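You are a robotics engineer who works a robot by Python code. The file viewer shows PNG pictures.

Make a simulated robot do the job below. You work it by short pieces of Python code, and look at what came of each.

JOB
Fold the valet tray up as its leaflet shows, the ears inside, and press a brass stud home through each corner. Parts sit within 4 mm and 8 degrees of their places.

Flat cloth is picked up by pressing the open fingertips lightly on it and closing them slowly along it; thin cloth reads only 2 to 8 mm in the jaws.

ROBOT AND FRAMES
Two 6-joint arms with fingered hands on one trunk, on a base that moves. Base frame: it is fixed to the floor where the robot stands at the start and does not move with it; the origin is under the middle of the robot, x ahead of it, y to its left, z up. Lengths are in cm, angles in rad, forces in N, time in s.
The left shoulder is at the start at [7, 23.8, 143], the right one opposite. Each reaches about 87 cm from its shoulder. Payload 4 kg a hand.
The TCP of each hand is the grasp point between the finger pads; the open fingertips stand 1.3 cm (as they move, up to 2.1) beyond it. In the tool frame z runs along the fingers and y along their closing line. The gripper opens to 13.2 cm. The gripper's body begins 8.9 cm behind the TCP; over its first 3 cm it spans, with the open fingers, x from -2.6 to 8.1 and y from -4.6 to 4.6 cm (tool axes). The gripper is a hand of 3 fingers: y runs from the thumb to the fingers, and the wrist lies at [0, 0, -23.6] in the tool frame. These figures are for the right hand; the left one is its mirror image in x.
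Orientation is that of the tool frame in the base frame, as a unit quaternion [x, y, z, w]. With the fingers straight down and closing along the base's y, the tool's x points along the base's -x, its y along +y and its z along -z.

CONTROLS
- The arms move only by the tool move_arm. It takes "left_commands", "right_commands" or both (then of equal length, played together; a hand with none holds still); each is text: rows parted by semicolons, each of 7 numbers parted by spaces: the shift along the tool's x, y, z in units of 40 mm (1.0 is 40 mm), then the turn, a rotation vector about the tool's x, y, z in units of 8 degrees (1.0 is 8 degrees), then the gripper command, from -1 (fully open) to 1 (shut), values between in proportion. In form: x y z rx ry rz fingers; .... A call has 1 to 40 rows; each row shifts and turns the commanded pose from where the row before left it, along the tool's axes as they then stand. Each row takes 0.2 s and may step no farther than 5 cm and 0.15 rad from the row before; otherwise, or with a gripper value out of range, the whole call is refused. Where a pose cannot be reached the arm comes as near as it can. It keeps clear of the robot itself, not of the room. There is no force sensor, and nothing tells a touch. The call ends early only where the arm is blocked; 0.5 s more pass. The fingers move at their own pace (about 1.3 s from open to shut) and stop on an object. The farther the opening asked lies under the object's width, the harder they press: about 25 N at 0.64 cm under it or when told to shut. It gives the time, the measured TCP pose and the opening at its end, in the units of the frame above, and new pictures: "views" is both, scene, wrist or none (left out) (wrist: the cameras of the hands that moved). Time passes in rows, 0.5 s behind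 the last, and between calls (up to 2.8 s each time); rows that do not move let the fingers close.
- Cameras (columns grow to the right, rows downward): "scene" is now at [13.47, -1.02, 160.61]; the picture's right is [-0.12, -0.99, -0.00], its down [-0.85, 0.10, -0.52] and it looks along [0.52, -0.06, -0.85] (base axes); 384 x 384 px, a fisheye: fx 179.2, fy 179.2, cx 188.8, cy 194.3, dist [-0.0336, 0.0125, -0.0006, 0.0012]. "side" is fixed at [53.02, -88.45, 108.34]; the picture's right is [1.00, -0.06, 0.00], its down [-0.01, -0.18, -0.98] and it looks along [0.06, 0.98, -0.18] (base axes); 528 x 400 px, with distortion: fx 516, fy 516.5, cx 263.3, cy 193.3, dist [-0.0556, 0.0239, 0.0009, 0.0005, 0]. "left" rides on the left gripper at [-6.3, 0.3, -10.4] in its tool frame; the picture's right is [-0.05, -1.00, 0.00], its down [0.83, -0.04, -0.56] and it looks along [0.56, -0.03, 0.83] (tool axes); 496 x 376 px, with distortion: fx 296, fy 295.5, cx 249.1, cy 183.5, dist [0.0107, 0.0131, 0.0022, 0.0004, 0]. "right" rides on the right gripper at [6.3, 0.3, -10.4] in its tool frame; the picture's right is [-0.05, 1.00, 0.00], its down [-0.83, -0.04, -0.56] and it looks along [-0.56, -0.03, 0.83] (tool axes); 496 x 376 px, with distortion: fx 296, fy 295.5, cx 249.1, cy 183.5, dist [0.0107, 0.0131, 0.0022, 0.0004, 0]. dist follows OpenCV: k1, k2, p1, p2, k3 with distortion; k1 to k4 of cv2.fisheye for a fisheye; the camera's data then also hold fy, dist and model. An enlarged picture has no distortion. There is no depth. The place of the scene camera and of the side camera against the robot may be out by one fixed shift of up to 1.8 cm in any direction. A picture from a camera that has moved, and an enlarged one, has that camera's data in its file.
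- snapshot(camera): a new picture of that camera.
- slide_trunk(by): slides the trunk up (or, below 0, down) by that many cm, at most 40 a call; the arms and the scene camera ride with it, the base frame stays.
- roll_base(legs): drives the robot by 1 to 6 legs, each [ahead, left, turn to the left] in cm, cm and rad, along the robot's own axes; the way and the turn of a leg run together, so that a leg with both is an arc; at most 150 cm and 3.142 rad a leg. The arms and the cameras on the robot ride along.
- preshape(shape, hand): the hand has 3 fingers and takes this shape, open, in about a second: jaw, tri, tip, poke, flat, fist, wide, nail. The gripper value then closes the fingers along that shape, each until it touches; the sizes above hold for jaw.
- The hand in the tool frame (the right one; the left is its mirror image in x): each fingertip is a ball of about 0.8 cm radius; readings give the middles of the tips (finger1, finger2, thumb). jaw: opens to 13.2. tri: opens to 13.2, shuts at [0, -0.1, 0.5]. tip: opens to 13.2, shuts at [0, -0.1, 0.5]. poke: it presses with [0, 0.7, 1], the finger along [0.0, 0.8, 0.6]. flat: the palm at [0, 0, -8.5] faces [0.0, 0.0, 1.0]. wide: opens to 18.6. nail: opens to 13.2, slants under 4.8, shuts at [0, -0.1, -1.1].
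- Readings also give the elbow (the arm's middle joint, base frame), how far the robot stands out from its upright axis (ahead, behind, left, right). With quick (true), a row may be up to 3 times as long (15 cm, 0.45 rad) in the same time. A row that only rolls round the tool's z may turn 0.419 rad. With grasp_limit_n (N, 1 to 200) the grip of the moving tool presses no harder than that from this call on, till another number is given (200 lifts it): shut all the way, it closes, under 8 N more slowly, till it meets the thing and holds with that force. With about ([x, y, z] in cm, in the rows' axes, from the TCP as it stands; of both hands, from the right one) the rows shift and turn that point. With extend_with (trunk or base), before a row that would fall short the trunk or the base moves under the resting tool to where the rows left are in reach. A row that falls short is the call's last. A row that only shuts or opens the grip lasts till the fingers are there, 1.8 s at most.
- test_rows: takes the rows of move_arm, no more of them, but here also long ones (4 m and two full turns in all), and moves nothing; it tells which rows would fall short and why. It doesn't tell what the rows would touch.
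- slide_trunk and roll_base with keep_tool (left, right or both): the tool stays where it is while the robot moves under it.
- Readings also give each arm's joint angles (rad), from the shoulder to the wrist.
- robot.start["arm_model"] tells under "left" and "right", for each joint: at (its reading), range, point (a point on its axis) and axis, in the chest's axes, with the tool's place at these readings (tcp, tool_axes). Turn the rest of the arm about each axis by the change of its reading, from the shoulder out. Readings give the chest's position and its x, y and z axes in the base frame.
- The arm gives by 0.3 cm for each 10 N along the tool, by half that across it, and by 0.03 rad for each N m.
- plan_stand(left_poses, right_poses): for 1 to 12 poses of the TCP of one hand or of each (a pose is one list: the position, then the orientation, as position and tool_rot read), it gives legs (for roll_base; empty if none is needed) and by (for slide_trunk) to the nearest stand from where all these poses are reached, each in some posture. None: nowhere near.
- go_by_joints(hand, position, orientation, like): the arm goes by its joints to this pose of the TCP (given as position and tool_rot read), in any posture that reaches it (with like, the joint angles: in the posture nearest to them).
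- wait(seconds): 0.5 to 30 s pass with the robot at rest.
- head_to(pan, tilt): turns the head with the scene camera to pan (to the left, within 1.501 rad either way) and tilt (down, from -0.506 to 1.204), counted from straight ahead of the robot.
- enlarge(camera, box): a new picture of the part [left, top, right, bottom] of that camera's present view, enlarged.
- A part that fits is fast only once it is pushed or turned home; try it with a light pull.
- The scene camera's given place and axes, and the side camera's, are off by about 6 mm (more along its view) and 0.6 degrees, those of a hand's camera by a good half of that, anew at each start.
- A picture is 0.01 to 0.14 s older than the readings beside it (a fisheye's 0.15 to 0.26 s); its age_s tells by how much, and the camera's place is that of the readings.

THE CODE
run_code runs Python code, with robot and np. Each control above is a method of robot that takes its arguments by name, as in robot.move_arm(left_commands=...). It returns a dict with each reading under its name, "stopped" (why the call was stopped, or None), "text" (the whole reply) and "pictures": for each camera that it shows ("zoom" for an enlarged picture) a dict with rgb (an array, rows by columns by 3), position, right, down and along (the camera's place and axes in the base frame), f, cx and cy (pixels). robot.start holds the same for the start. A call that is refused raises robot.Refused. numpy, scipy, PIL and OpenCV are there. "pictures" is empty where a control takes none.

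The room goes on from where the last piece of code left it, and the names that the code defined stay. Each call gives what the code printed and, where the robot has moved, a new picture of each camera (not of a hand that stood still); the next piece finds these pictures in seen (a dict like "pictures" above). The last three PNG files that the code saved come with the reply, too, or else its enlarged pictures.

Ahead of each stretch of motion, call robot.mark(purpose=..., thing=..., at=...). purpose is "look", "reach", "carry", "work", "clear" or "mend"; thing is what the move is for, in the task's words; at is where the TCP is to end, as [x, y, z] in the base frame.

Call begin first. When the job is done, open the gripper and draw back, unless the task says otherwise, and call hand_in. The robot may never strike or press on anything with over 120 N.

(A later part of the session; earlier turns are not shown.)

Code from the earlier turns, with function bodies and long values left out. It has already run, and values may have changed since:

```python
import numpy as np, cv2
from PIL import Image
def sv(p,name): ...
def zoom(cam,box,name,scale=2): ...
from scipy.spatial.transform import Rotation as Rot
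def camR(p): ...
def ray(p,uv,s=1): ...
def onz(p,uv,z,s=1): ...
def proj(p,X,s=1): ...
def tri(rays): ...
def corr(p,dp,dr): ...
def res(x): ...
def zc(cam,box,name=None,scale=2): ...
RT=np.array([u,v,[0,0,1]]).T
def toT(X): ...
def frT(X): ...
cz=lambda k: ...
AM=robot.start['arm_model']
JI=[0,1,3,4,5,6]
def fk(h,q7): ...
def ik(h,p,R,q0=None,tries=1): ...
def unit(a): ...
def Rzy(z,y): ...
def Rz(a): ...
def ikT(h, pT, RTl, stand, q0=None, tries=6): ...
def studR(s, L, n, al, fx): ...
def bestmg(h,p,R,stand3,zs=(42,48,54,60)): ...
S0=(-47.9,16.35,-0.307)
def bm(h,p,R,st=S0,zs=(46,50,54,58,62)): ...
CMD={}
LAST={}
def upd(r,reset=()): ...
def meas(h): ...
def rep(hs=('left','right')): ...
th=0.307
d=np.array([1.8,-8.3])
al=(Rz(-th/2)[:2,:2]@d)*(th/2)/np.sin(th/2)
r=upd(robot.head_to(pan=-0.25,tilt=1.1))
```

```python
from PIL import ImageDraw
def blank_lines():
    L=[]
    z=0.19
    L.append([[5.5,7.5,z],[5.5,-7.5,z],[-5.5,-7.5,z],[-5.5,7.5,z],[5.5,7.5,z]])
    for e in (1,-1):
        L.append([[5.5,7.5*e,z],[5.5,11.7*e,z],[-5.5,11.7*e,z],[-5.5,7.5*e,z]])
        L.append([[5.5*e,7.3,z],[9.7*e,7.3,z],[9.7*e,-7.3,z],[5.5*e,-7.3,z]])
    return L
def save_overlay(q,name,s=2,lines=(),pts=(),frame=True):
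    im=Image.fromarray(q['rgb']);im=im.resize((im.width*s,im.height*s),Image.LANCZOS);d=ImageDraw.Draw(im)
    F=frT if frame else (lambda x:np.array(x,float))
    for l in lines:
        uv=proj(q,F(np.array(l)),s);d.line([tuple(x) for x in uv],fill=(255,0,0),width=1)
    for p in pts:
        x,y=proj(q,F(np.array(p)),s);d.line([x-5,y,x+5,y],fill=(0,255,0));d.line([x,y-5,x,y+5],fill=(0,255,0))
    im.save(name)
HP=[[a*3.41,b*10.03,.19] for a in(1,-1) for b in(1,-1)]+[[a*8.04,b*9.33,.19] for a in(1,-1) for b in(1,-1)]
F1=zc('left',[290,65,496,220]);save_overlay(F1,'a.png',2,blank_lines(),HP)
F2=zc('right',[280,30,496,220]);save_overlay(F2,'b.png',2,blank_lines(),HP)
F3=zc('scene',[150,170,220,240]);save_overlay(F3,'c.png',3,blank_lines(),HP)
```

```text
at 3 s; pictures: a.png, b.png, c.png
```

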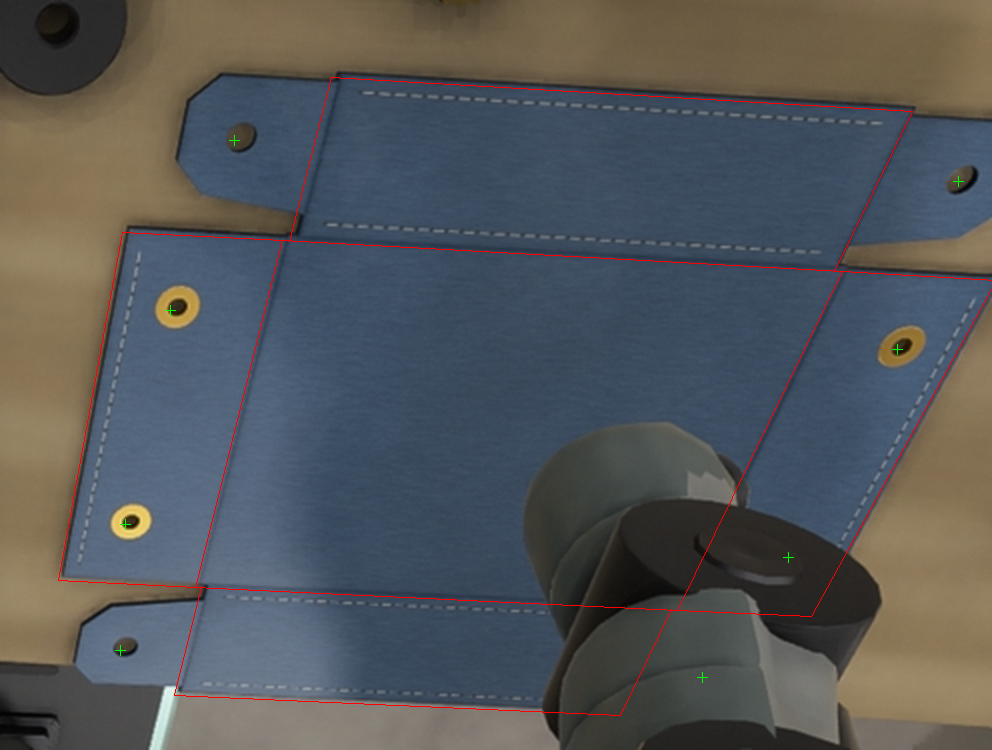

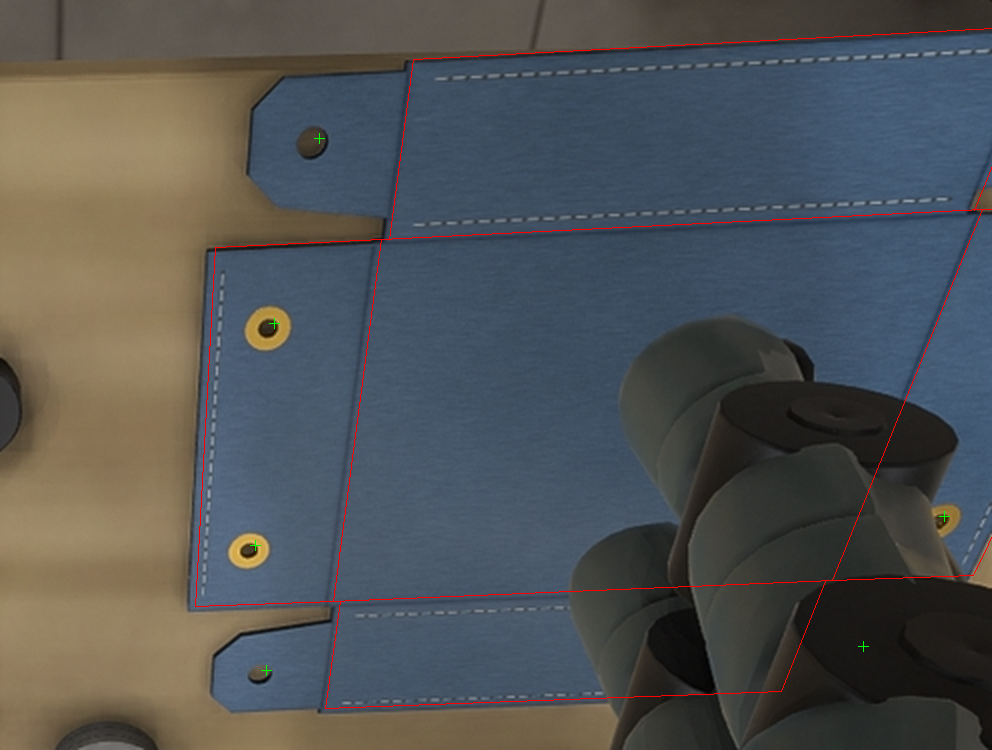

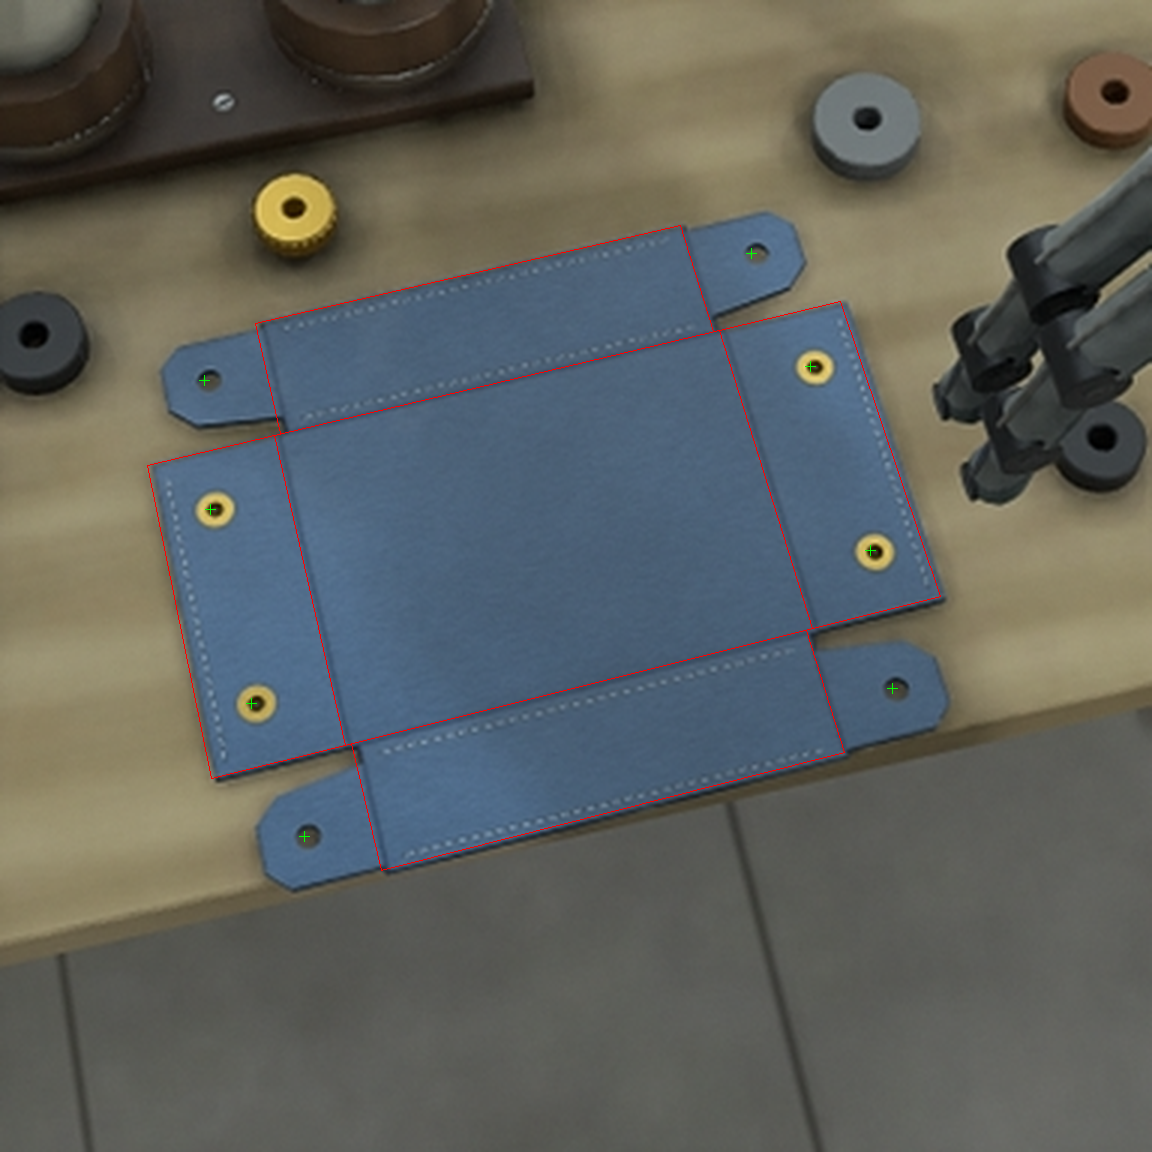

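```python
from scipy.spatial.transform import Slerp
def gval(w): return float(np.clip(1-2*w/13.2,-1,1))
def to_rows(h,poses):
    p,R,w=CMD[h];out=[]
    for p2,R2,w2 in poses:
        d=R.T@(p2-p)/4;rv=np.degrees(Rot.from_matrix(R.T@R2).as_rotvec())/8
        out.append(' '.join('%.5f'%x for x in [*d,*rv,gval(w2)]));p,R=p2,R2
    return '; '.join(out)
def Tp(pT,RTl,w): return (frT(pT),RT@RTl,w)
def curT(h): return toT(CMD[h][0]),RT.T@CMD[h][1],CMD[h][2]
def path(h,wps,vmax=3.5,rmax=0.135,n=None,ease=True,wmax=2.2):
    """smooth rows through waypoints (tray frame) from the commanded pose"""
    K=[curT(h)]+[(np.array(p,float),R,w) for p,R,w in wps]
    c=[0]
    for a,b in zip(K[:-1],K[1:]):
        c.append(c[-1]+max(np.linalg.norm(b[0]-a[0])/vmax,Rot.from_matrix(a[1].T@b[1]).magnitude()/rmax,abs(b[2]-a[2])/wmax,1e-3))
    c=np.array(c);tot=c[-1]
    if n is None: n=int(np.ceil(tot))+(2 if ease and tot>2 else 0)
    n=max(n,1)
    wt=np.ones(n)
    if ease and n>=tot+1.2 and n>3: wt[[0,-1]]=0.4;wt[-2]=0.8 if n>=tot+1.6 else 1
    s=np.cumsum(wt)/wt.sum()*tot
    sl=Slerp(c,Rot.from_matrix([k[1] for k in K]));s=np.clip(s,0,tot)
    Ps=np.array([k[0] for k in K]);Ws=[k[2] for k in K]
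    return [Tp([np.interp(x,c,Ps[:,i]) for i in range(3)],sl(x).as_matrix(),float(np.interp(x,c,Ws))) for x in s]
def pad(a,n): return list(a)+[a[-1]]*(n-len(a))
def go(left=None,right=None,test=False,show=True,**kw):
    pl={'left':left,'right':right};pl={h:p for h,p in pl.items() if p}
    n=max(len(p) for p in pl.values());pl={h:pad(p,n) for h,p in pl.items()}
    if test:
        r=robot.test_rows(**{h+'_commands':to_rows(h,p) for h,p in pl.items()});print(n,'rows:',r['text']);return r
    for i in range(0,n,40):
        r=upd(robot.move_arm(**{h+'_commands':to_rows(h,p[i:i+40]) for h,p in pl.items()},**kw))
        for h,p in pl.items(): CMD[h]=list(p[i:i+40][-1])
        if r.get('stopped'): print(r['text']);break
    if show: rep(tuple(pl))
    return r
def mark(purpose,thing,pT): robot.mark(purpose=purpose,thing=thing,at=[round(float(x),1) for x in frT(pT)])
mark('reach','far long wall of the valet tray',[7.7,-3,4])
upd(robot.slide_trunk(by=-7),('left','right'))
upd(robot.preshape(shape='nail',hand='right'));rep()
Rdn=Rzy([0,0,-1],[1,0,0])
pr=path('right',[([7.7,-3,4],Rdn,4.6)])
go(right=pr,test=True)
```

```text
left T [11.91 20.38 18.59] err [-0.13 -0.05  0.08] rot err deg [ 0.13  0.1  -0.  ] w 13.2 tips [[-1.18, 7.38, 0.45], [1.18, 7.37, 0.49], [-0.01, -7.45, 0.45]] q [0.719, -0.241, 0.0, 1.115, -0.188, -1.843, 1.681]
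right T [ -8.27 -17.35  13.13] err [-0.01 -0.01 -0.04] rot err deg [0. 0. 0.] w 13.22 tips [[1.11, 7.38, 0.47], [-1.18, 7.45, 0.43], [0.01, -7.56, 0.45]] q [0.017, 0.075, 0.0, 1.988, 0.082, -2.004, -1.538]
t 5.3 chest [2.04, -8.17, 135.84] base [1.97, -8.2, 0.303]
14 rows: right hand would fall short: row 8, 9, 10, 11, 12, 13, 14 (row 8: the arm would meet the robot's body; short by 1.3 cm and 0.087 rad; the last pose is in reach with the trunk moved by 5.0 cm; with extend_with the robot looks for a place from which the rows are in reach)
right fingertips at the last pose, as now bent (base frame): [[65.8, 1.8, 81.2], [66.5, -0.5, 81.2], [51.9, -3.8, 81.2]]
at 5 s; pictures: scene, right, left, side
```

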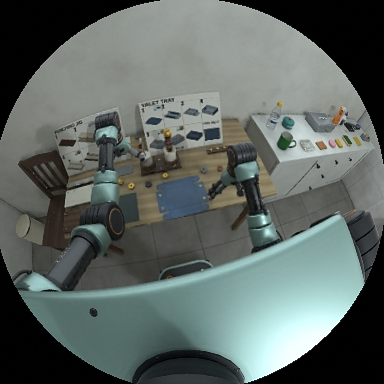

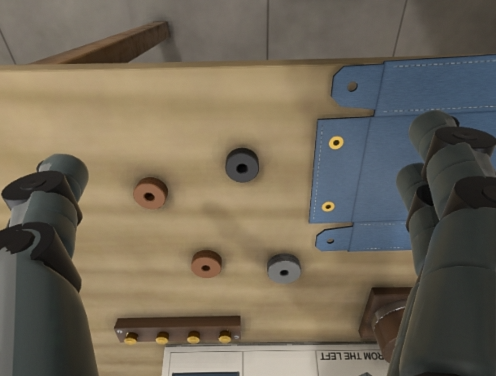

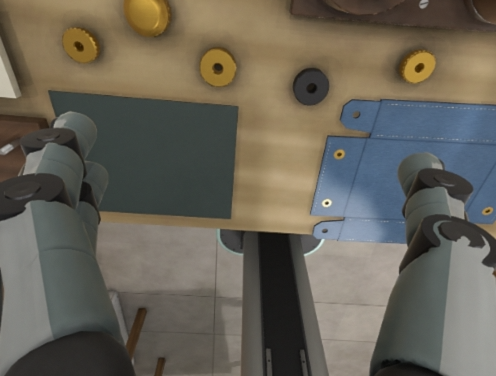

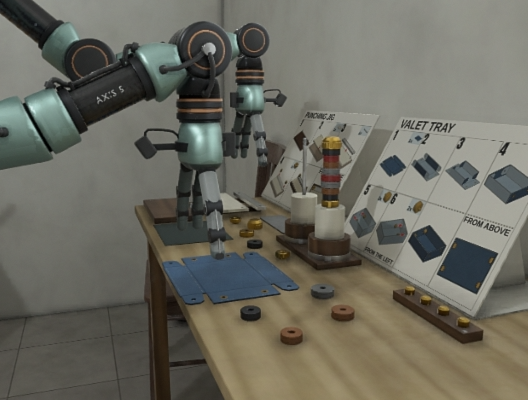

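```python
def chest():
    return np.array(LAST['chest position']),np.array(LAST['chest axes']).T
def ikW(h,p,R,q0=None,dz=0,tries=1):
    c,Rc=chest();c=c+[0,0,dz];return ik(h,Rc.T@(p-c),Rc.T@R,LAST[h+'_joint angles'] if q0 is None else q0,tries)
def ikpath(h,poses,dz=0):
    q=None;o=[]
    for p,R,w in poses:
        q,e,mg=ikW(h,p,R,q,dz);o.append(np.r_[q[JI],e])
    return np.array(o)
print(ikpath('right',pr))
for wp in ([([5,-12,7],Rzy([0,0,-1],[1,.6,0]),8),([7.7,-3,4],Rdn,4.6)],[([7.7,-10,4],Rdn,4.6),([7.7,-4,1],Rdn,4.6),([7.7,0,1],Rdn,4.6)],[([-7.7,-14,4],Rdn,4.6),([-7.7,-4,1],Rdn,4.6)]):
    p=path('right',wp,vmax=2);go(right=p,test=True);print(ikpath('right',p)[:,[0,1,2,4,6]].T)
```

```text
[[ 0.04  0.06  1.95  0.07 -1.99 -1.5   0.  ]
 [ 0.07  0.01  1.89  0.01 -1.97 -1.39  0.  ]
 [ 0.11 -0.03  1.83 -0.03 -1.93 -1.28  0.  ]
 [ 0.14 -0.07  1.76 -0.07 -1.9  -1.16  0.  ]
 [ 0.17 -0.1   1.69 -0.1  -1.87 -1.03  0.  ]
 [ 0.21 -0.13  1.62 -0.13 -1.83 -0.9   0.  ]
 [ 0.24 -0.15  1.55 -0.15 -1.79 -0.77  0.  ]
 [ 0.28 -0.17  1.46 -0.17 -1.75 -0.63  0.  ]
 [ 0.33 -0.19  1.38 -0.18 -1.71 -0.49  0.  ]
 [ 0.37 -0.2   1.28 -0.19 -1.66 -0.34  0.  ]
 [ 0.42 -0.22  1.18 -0.2  -1.61 -0.19  0.  ]
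 [ 0.48 -0.23  1.07 -0.2  -1.56 -0.04  0.  ]
 [ 0.53 -0.23  0.96 -0.2  -1.51  0.08  0.  ]
 [ 0.56 -0.24  0.91 -0.2  -1.48  0.15  0.  ]]
15 rows: right hand would fall short: row 15 (row 15: the arm would meet the robot's body; short by 0.6 cm and 0.035 rad; the last pose is in reach with the trunk moved by 5.0 cm; with extend_with the robot looks for a place from which the rows are in reach)
right fingertips at the last pose, as now bent (base frame): [[65.7, 1.8, 81.2], [66.5, -0.5, 81.2], [51.9, -3.9, 81.2]]
[[ 0.05  0.09  0.13  0.17  0.22  0.26  0.31  0.36  0.41  0.43  0.46  0.48  0.51  0.54  0.56]
 [ 0.07  0.04  0.01 -0.01 -0.03 -0.05 -0.06 -0.07 -0.08 -0.12 -0.15 -0.18 -0.21 -0.23 -0.24]
 [ 1.94  1.87  1.8   1.72  1.64  1.56  1.47  1.37  1.27  1.21  1.15  1.09  1.01  0.94  0.91]
 [-1.99 -1.96 -1.93 -1.89 -1.86 -1.82 -1.77 -1.73 -1.68 -1.65 -1.61 -1.58 -1.54 -1.5  -1.48]
 [ 0.    0.    0.    0.    0.    0.    0.    0.    0.    0.    0.    0.    0.    0.    0.  ]]
19 rows: right hand would fall short: row 19 (row 19: the arm would meet the robot's body; short by 0.8 cm and 0.0 rad; no clear posture reaches the last pose from here; it does with the base 0.0 cm ahead and 10.0 to the left and the trunk moved by -15.0; it does with the tool turned by [0.471, -0.244, 0.0] rad about the base axes; with extend_with the robot looks for a place from which the rows are in reach)
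right fingertips at the last pose, as now bent (base frame): [[64.9, 4.7, 78.2], [65.6, 2.4, 78.2], [51.0, -1.0, 78.3]]
[[ 0.04  0.08  0.11  0.14  0.18  0.21  0.25  0.29  0.34  0.38  0.43  0.48  0.53  0.54  0.56  0.58  0.61  0.62  0.64]
 [ 0.07  0.04  0.01 -0.01 -0.03 -0.04 -0.06 -0.07 -0.08 -0.09 -0.1  -0.1  -0.12 -0.15 -0.18 -0.2  -0.23 -0.26 -0.27]
 [ 1.95  1.89  1.82  1.75  1.69  1.61  1.54  1.46  1.37  1.28  1.18  1.08  0.98  0.92  0.86  0.78  0.73  0.69  0.67]
 [-1.99 -1.96 -1.93 -1.9  -1.86 -1.83 -1.79 -1.75 -1.71 -1.66 -1.62 -1.56 -1.51 -1.47 -1.43 -1.38 -1.35 -1.34 -1.33]
 [ 0.    0.    0.    0.    0.    0.    0.    0.    0.    0.    0.    0.    0.    0.    0.    0.    0.    0.    0.  ]]
19 rows: right hand would fall short: row 15, 16, 17, 18, 19 (row 15: the arm would meet the robot's body; short by 0.5 cm and 0.0 rad; no clear posture reaches the last pose from here; it does with the base 0.0 cm ahead and 10.0 to the left; it does with the tool turned by [0.244, 0.087, 0.0] rad about the base axes; with extend_with the robot looks for a place from which the rows are in reach)
right fingertips at the last pose, as now bent (base frame): [[51.4, -3.8, 78.1], [52.1, -6.1, 78.1], [37.6, -9.5, 78.2]]
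[[ 0.03  0.02  0.02  0.01  0.01  0.    0.   -0.   -0.   -0.01 -0.01 -0.01 -0.01 -0.01 -0.01 -0.01 -0.01 -0.   -0.  ]
 [ 0.07  0.06  0.05  0.04  0.02  0.01  0.   -0.01 -0.02 -0.03 -0.04 -0.05 -0.07 -0.12 -0.18 -0.23 -0.28 -0.32 -0.33]
 [ 1.96  1.95  1.93  1.91  1.89  1.87  1.85  1.83  1.81  1.78  1.76  1.74  1.71  1.69  1.67  1.64  1.6   1.57  1.56]
 [-1.99 -1.97 -1.95 -1.92 -1.9  -1.87 -1.85 -1.83 -1.8  -1.78 -1.75 -1.73 -1.71 -1.68 -1.66 -1.63 -1.6  -1.57 -1.56]
 [ 0.    0.    0.    0.    0.    0.    0.    0.    0.    0.    0.    0.    0.    0.    0.    0.    0.    0.    0.  ]]
at 5 s; pictures: scene, side
```

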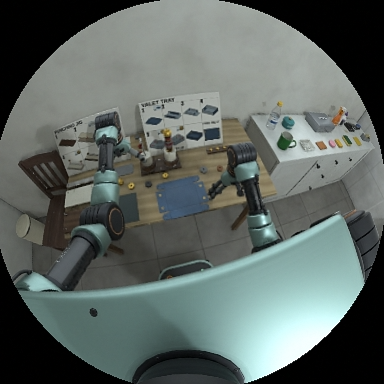

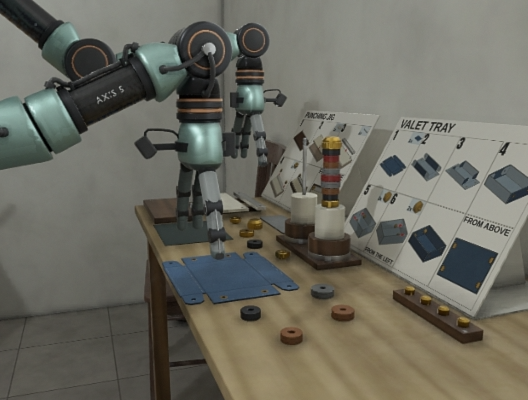

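```python
import re,time
def fkW(h,q):
    c,Rc=chest();p,R,_=fk(h,q);return c+Rc@p,Rc@R
def jtest(h,qs):
    poses=[(*fkW(h,q),13.2) for q in qs]
    r=robot.test_rows(**{h+'_commands':to_rows(h,poses)});return r['text']
q0=np.array(LAST['right_joint angles'])
t=time.time()
for j1,j3 in [(-0.2,1.9),(0.1,1.6),(0.3,1.4),(0.5,1.2),(0.7,1.0),(0.9,0.9),(1.1,0.8),(0.7,0.3),(0.3,0.6),(0.3,2.0)]:
    qa=np.array([j1,0.0,0,j3,0.05,-1.5,-1.5])
    qs=[q0+(qa-q0)*k/10 for k in range(1,11)]
    for k in range(1,21):
        q=qa.copy();q[1]=-0.02*k;qs.append(q)
    tx=jtest('right',qs);m=re.search(r'\(row (\d+): ([^;]*);',tx)
    print(j1,j3,(round(-0.02*(int(m.group(1))-10),2),m.group(2)) if m else tx[:80],round(time.time()-t,1))
```

```text
-0.2 1.9 (-0.18, "the arm would meet the robot's body") 0.4
0.1 1.6 (-0.18, "the arm would meet the robot's body") 0.8
0.3 1.4 (-0.18, "the arm would meet the robot's body") 1.2
0.5 1.2 (-0.24, "the arm would meet the robot's body") 1.6
0.7 1.0 (-0.28, "the arm would meet the robot's body") 1.9
0.9 0.9 (-0.34, "the arm would meet the robot's body") 2.2
1.1 0.8 (-0.38, "the arm would meet the robot's body") 2.5
0.7 0.3 (-0.28, "the arm would meet the robot's body") 2.9
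0.3 0.6 (-0.18, "the arm would meet the robot's body") 3.6
0.3 2.0 (-0.16, "the arm would meet the robot's body") 3.9
at 5 s; pictures: scene, side
```

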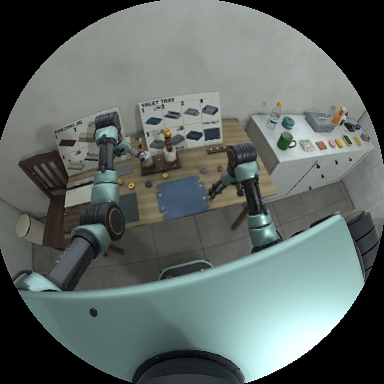

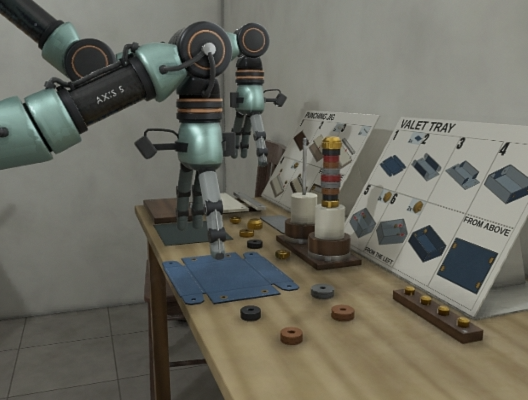

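```python
def j2min(j1): return np.interp(j1,[0.3,0.5,0.7,0.9,1.1],[-0.15,-0.21,-0.25,-0.31,-0.35])
def margins(h,poses,dz=0):
    Q=ikpath(h,poses,dz);m=AM[h];lo=np.array([m['range'][i][0] for i in JI]);hi=np.array([m['range'][i][1] for i in JI])
    return dict(err=round(Q[:,6].max(),2),j2=round((Q[:,1]-j2min(Q[:,0])).min(),3),lim=np.round(np.minimum(Q[:,:6]-lo,hi-Q[:,:6]).min(0),2).tolist(),step=round(np.abs(np.diff(Q[:,:6],axis=0)).max(),2) if len(Q)>1 else 0,qend=np.round(Q[-1,:6],2).tolist())
pr=path('right',[([2,-10.5,6.5],Rzy([0,0,-1],[1,.7,0]),7.5),([7.7,-5.2,2.6],Rdn,4.6)])
print(margins('right',pr));r=go(right=pr,test=True)
if 'fall short' not in r['text']:
    mark('reach','far long wall of the valet tray',[7.7,-5.2,2.6]);go(right=pr)
    G1=zc('right',[110,60,390,270],'a.png');G2=zc('side',[190,190,320,300],'b.png')
```

```text
{'err': np.float64(0.0), 'j2': np.float64(0.019), 'lim': [1.2, 0.21, 0.57, 2.7, 0.02, 1.51], 'step': np.float64(0.15), 'qend': [0.56, -0.19, 0.88, -0.16, -1.45, 0.12]}
14 rows: every row is in reach
right fingertips at the last pose, as now bent (base frame): [[66.4, -0.3, 79.7], [67.1, -2.6, 79.7], [52.6, -6.0, 79.8]]
right T [ 7.59 -5.09  2.48] err [-0.11  0.11 -0.12] rot err deg [-0.02 -0.16 -0.18] w 4.72 tips [[1.18, 3.05, -1.1], [-1.11, 2.98, -1.13], [0.02, -3.31, -0.9]] q [0.529, -0.199, 0.0, 0.925, -0.175, -1.461, 0.124]
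t 8.7 chest [2.16, -8.15, 135.93] base [1.97, -8.2, 0.303]
at 9 s; pictures: scene, right, side, a.png, b.png
```

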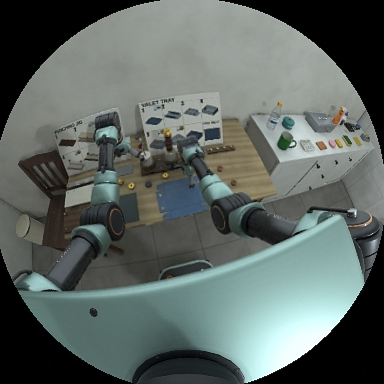

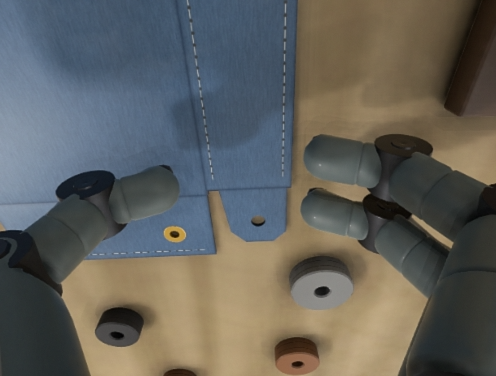

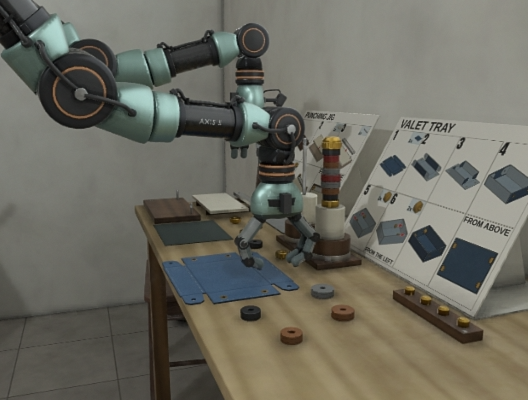

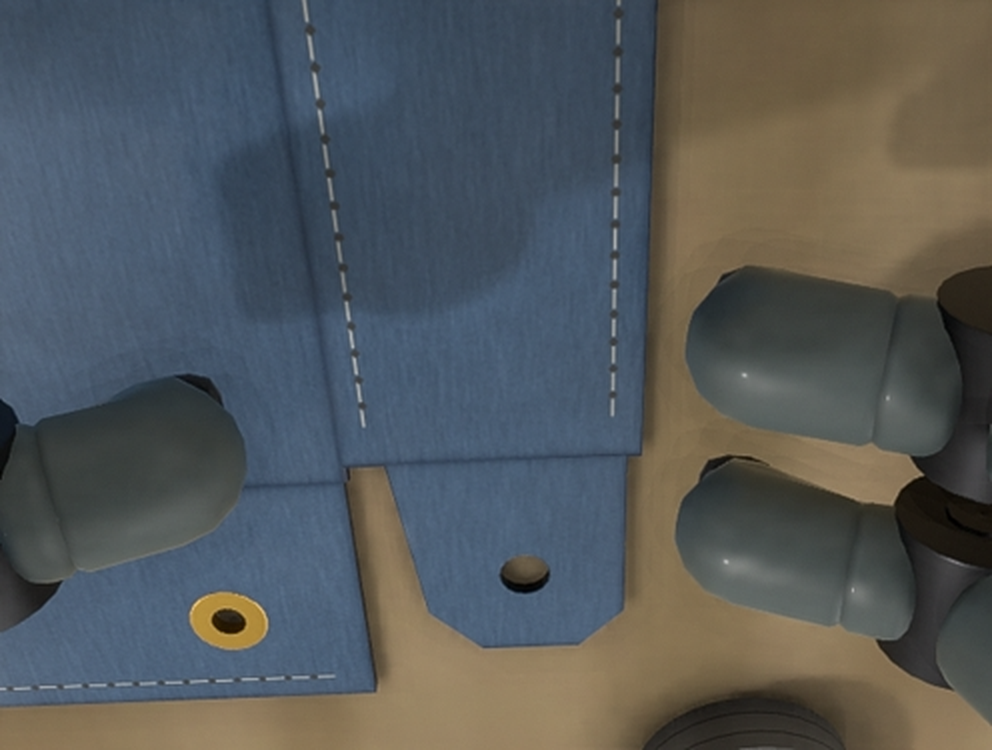

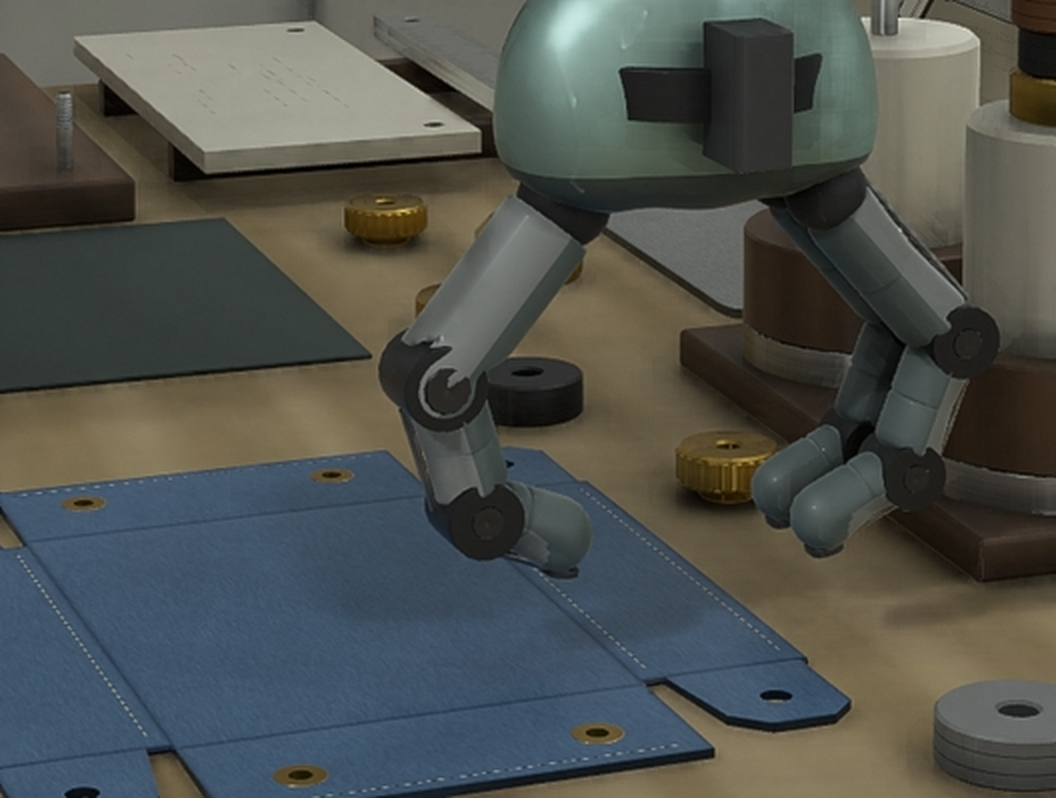

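```python
G3=zc('side',[240,245,310,280],'a.png')
G4=zc('side',[280,248,304,266],'b.png')
G5=zc('left',[380,60,496,200],'c.png')
pm,Rm=meas('right')
def tool_on_x(q,uv,x,s=2,h='right'):
    pm,Rm=meas(h);o,d=ray(q,uv,s);o=Rm.T@(o-pm);d=Rm.T@d;return o+d*(x-o[0])/d[0]
for n,uv,x in [('thumb pip',(447,392),-1.05),('thumb dip',(487,524),-1.0),('thumb tip',(555,533),0),('thumb nail front',(579,572),0),('f base',(825,200),-1.2),('f pip',(967,343),-2.2),('f dip',(921,479),-2.15),('f tip',(825,515),-1.15),('f nail',(805,551),-1.15),('t base',(565,210),0)]:
    print(n,tool_on_x(G2,uv,x))
```

```text
thumb pip [-1.05 -6.3  -4.74]
thumb dip [-1.   -5.35 -1.5 ]
thumb tip [ 0.   -3.33 -0.73]
thumb nail front [ 0.   -2.73  0.3 ]
f base [-1.2   2.93 -8.43]
f pip [-2.2   6.16 -4.93]
f dip [-2.15  5.05 -1.72]
f tip [-1.15  3.04 -0.77]
f nail [-1.15  2.54  0.06]
t base [ 0.   -3.06 -8.44]
at 9 s; pictures: a.png, b.png, c.png
```

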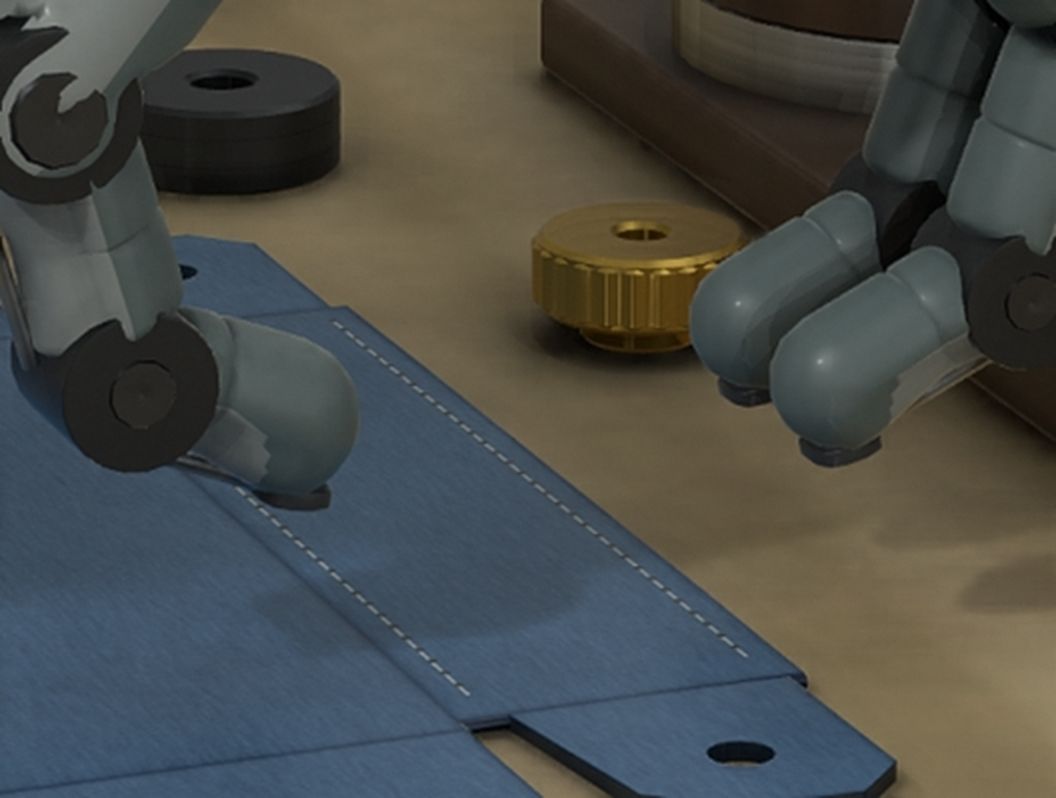

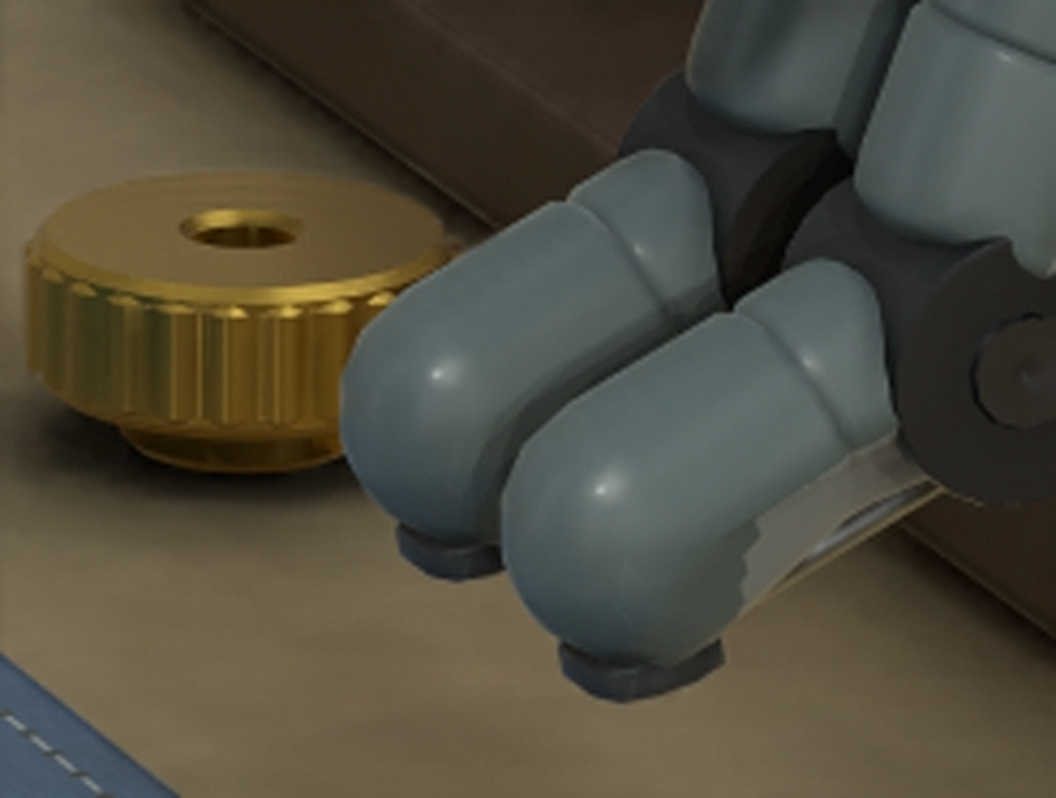

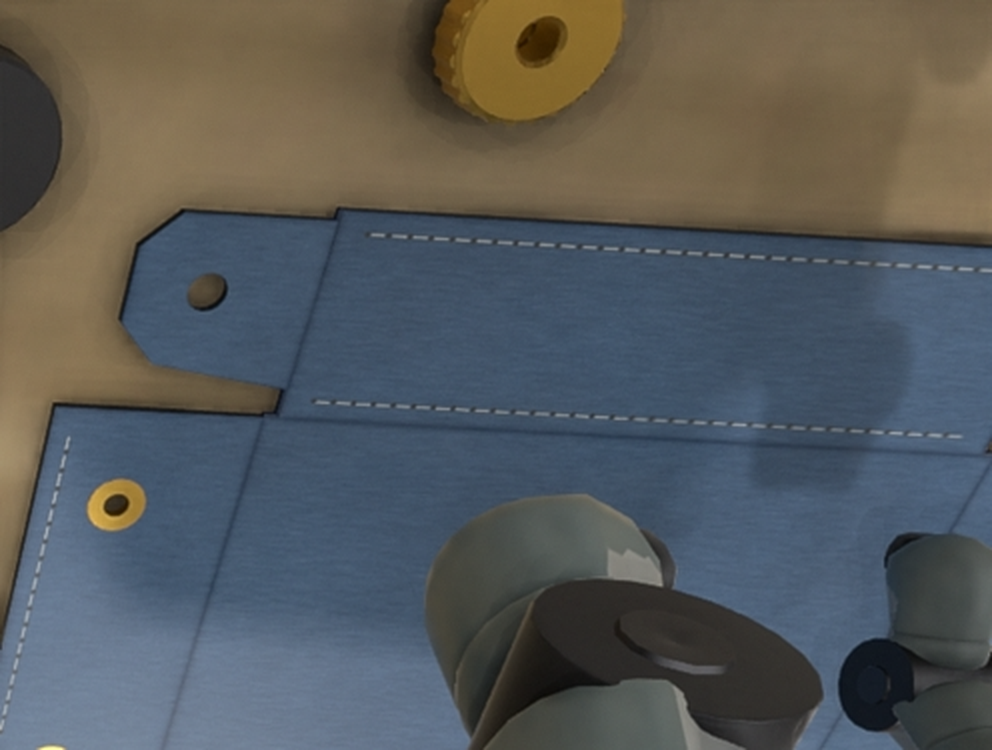

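```python
def Rlean(az_deg,t_deg,ydir):
    # hand leans by t toward azimuth az (tray frame); ydir: rough direction of the tool's y
    a=np.radians(az_deg);t=np.radians(t_deg)
    return Rzy([-np.sin(t)*np.cos(a),-np.sin(t)*np.sin(a),-np.cos(t)],ydir)
def tcp_for(pt,R,off): return np.array(pt,float)-R@np.array(off,float)
RhL=Rlean(90,47,[0,1,0])
holdL=tcp_for([0.5,4.2,0.99],RhL,[0,0.8,0.5])
pl=path('left',[(holdL+[3,4,6],Rlean(90,33,[0,1,0]),3),(holdL+[0,0,1.0],RhL,0)],vmax=3)
print(holdL,margins('left',pl),margins('left',[Tp(holdL-[0,0,.5],RhL,0)]))
go(left=pl,test=True)
Rf=Rlean(0,5,[1,0,0])
NAILF=[0,2.5,0.0]
for pt in ([10.25,-5.2,0],[8.7,-5.2,2.7],[7,-5.2,2.5],[4.5,-5.2,2.2]):
    print(pt,margins('right',[Tp(tcp_for(pt,Rf,NAILF),Rf,4.6)]))
```

```text
[0.5  4.02 1.92] {'err': np.float64(0.0), 'j2': np.float64(-0.066), 'lim': [1.48, 0.16, 0.95, 2.22, 0.19, 1.3], 'step': np.float64(0.11), 'qend': [0.33, -0.21, 0.99, 0.65, -1.32, 1.47]} {'err': np.float64(0.0), 'j2': np.float64(-0.033), 'lim': [1.5, 0.2, 0.87, 2.2, 0.73, 1.57], 'step': 0, 'qend': [0.35, -0.2, 0.9, 0.67, -1.27, 1.43]}
11 rows: left hand would fall short: row 4, 5, 6, 7 (row 4: the arm would meet the robot's body; short by 2.2 cm and 0.07 rad; the last pose is in reach with the trunk moved by 5.0 cm; with extend_with the robot looks for a place from which the rows are in reach)
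left fingertips at the last pose, as now bent (base frame): [[49.7, 7.5, 75.0], [47.5, 6.8, 75.0], [51.7, -2.4, 86.0]]
[10.25, -5.2, 0] {'err': np.float64(0.0), 'j2': np.float64(0.09), 'lim': [1.89, 0.23, 0.46, 2.74, 0.68, 2.85], 'step': 0, 'qend': [0.74, -0.17, 0.49, -0.12, -1.32, 0.16]}
[8.7, -5.2, 2.7] {'err': np.float64(0.0), 'j2': np.float64(0.036), 'lim': [1.73, 0.21, 0.82, 2.71, 0.48, 2.88], 'step': 0, 'qend': [0.58, -0.19, 0.85, -0.15, -1.52, 0.13]}
[7, -5.2, 2.5] {'err': np.float64(0.0), 'j2': np.float64(0.01), 'lim': [1.65, 0.2, 0.93, 2.7, 0.44, 2.89], 'step': 0, 'qend': [0.5, -0.2, 0.97, -0.17, -1.56, 0.11]}
[4.5, -5.2, 2.2] {'err': np.float64(0.0), 'j2': np.float64(-0.035), 'lim': [1.55, 0.19, 1.07, 2.67, 0.4, 2.91], 'step': 0, 'qend': [0.4, -0.21, 1.11, -0.19, -1.6, 0.1]}
at 9 s; pictures: scene, side
```

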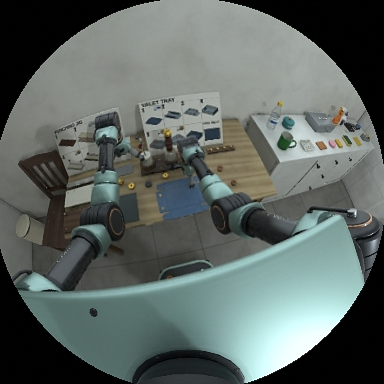

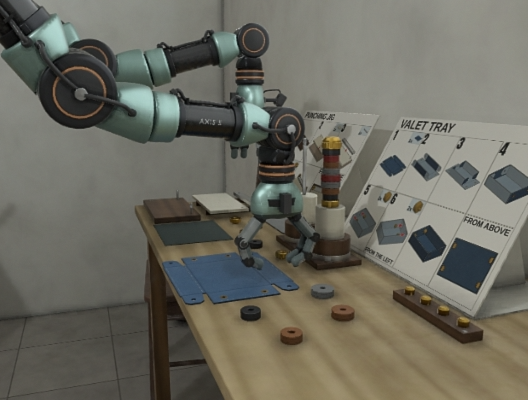

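```python
RhL=Rlean(84,51,[np.cos(np.radians(84)),np.sin(np.radians(84)),0])
holdL=tcp_for([0.3,4.4,0.99],RhL,[0,0.8,0.5])
pl=path('left',[([8,15,12.5],Rlean(86,20,[0,1,0]),7),(holdL+[2,3.5,4.5],Rlean(84,42,[.1,1,0]),2),(holdL+[0,0,0.9],RhL,0)],vmax=3)
pl+= [Tp(holdL+[0,0,z],RhL,0) for z in (0.4,0.0,-0.3)]
print(margins('left',pl))
pr=[Tp(tcp_for([10.3,-5.1,z],Rf,NAILF),Rf,4.6) for z in (0.25,0.0,-0.15)]
pr=path('right',[(tcp_for([10.3,-5.1,0.7],Rf,NAILF),Rf,4.6)],n=len(pl)-3)+pr
r=go(left=pl,right=pr,test=True)
if 'fall short' not in r['text']:
    mark('reach','far long wall of the valet tray',toT(pr[-1][0]));go(left=pl,right=pr)
    G1=zc('right',[150,70,370,235],'a.png');G2=zc('side',[200,215,310,298],'b.png')
```

```text
{'err': np.float64(0.0), 'j2': np.float64(0.011), 'lim': [1.55, 0.17, 0.69, 2.09, 0.19, 1.3], 'step': np.float64(0.11), 'qend': [0.45, -0.16, 0.73, 0.77, -1.31, 1.28]}
14 rows: every row is in reach
left fingertips at the last pose, as now bent (base frame): [[50.0, 7.3, 73.4], [47.7, 6.8, 73.4], [50.7, -2.0, 85.0]]
right fingertips at the last pose, as now bent (base frame): [[62.4, -1.5, 78.5], [63.1, -3.8, 78.5], [56.7, -4.5, 78.9]]
left T [0.33 4.24 2.17] err [ 0.04 -0.04  0.54] rot err deg [ 0.23 -0.32  0.11] w 0.0 tips [[-1.23, 0.01, 0.44], [1.24, -0.12, 0.39], [-0.04, -1.02, 0.52]] q [0.414, -0.171, 0.0, 0.805, 0.752, -1.337, 1.311]
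right T [ 7.95 -4.94  0.05] err [ 0.14  0.16 -0.02] rot err deg [ 0.09 -0.67 -0.25] w 4.76 tips [[1.17, 2.93, -1.15], [-1.21, 3.03, -1.14], [0.0, -3.23, -1.22]] q [0.712, -0.175, 0.0, 0.538, -0.124, -1.335, 0.157]
t 12.0 chest [1.89, -8.13, 135.83] base [1.96, -8.2, 0.303]
at 12 s; pictures: scene, right, left, side, a.png, b.png
```

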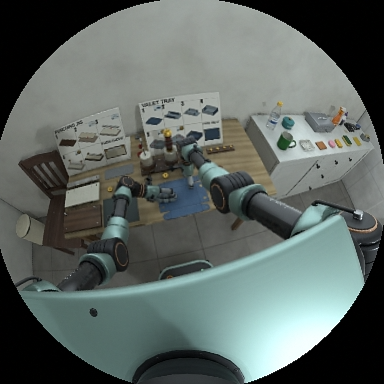

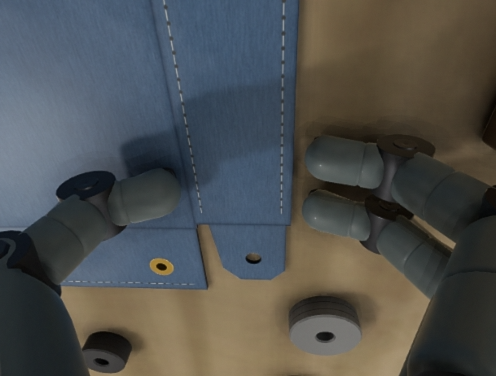

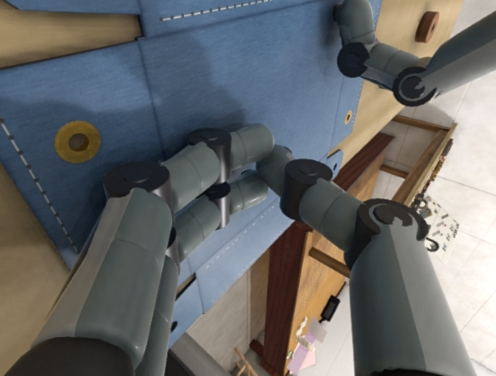

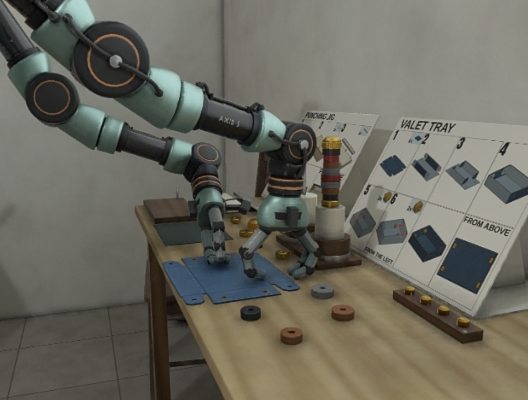

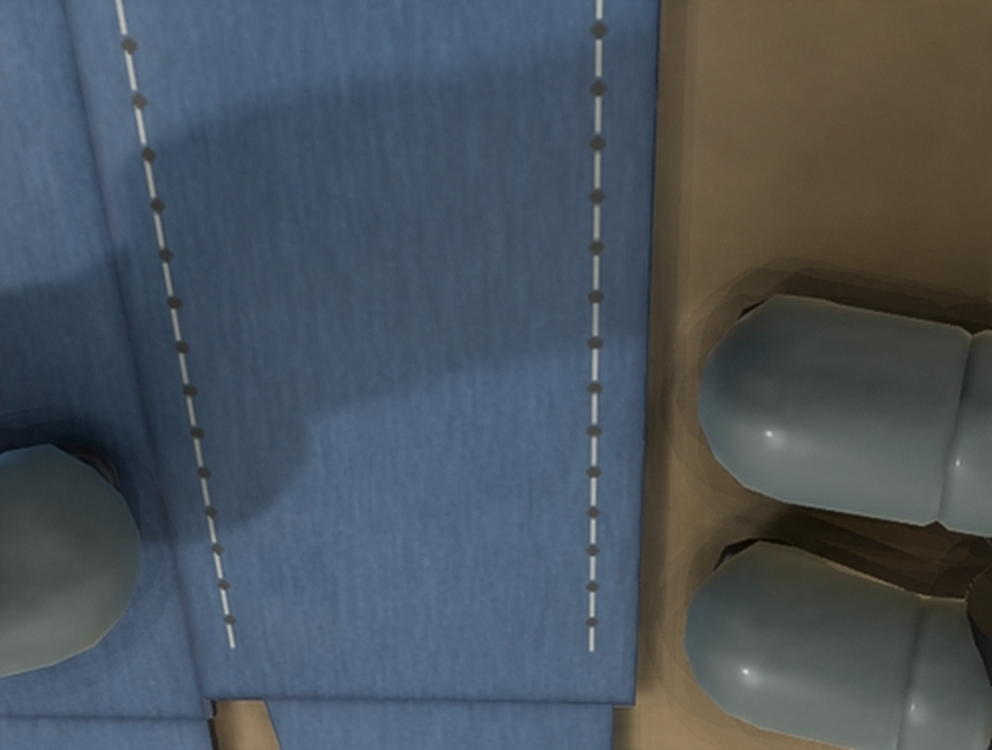

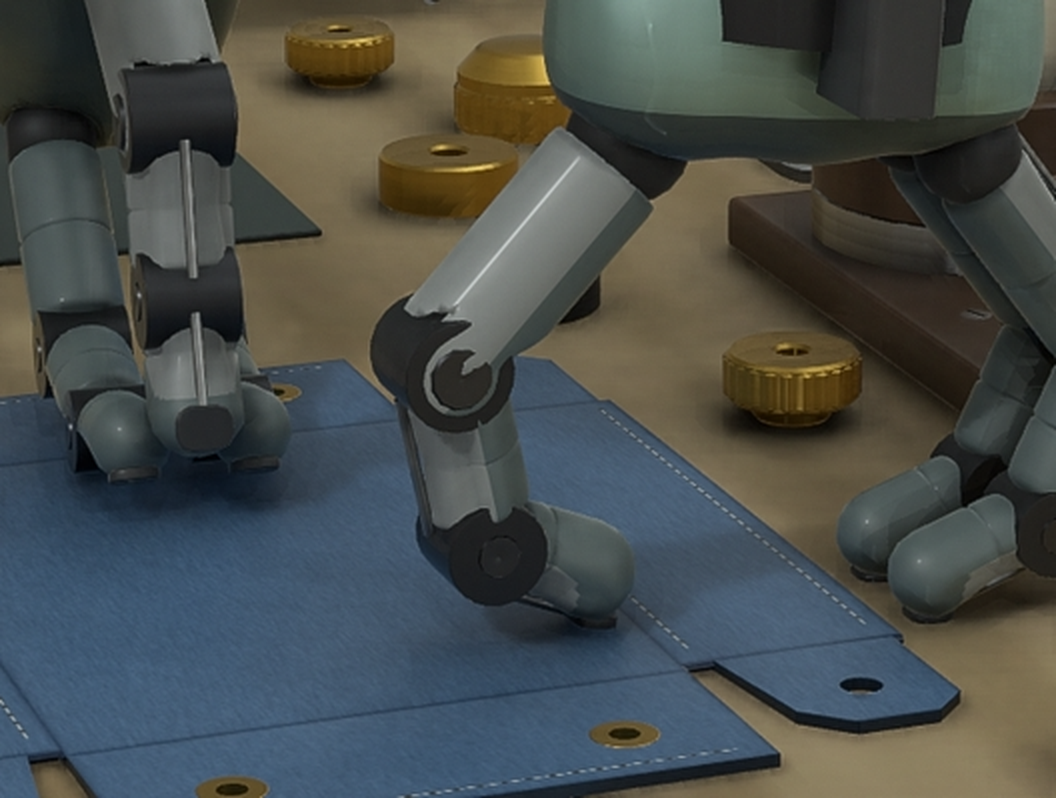

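```python
G3=zc('side',[282,265,306,283],'a.png')
def onT(q,uv,axis,val,s=2):
    o,d=ray(q,uv,s);o=toT(o);d=d@RT;return o+d*(val-o[axis])/d[axis]
for uv in [(928,621),(870,581)]: print(onT(G2,uv,1,-6.6),onT(G2,uv,1,-4.2))
print('thumb',onT(G2,(600,628),1,-5.4),'corner',onT(G2,(902,636),2,.19))
G4=zc('left',[250,0,496,186],'b.png')
```

```text
[10.67 -6.6   0.02] [11.78 -4.2  -0.96]
[ 9.52 -6.6   0.91] [10.6  -4.2  -0.03]
thumb [ 4.83 -5.4   0.23] corner [ 9.73 -7.55  0.19]
at 12 s; pictures: a.png, b.png
```

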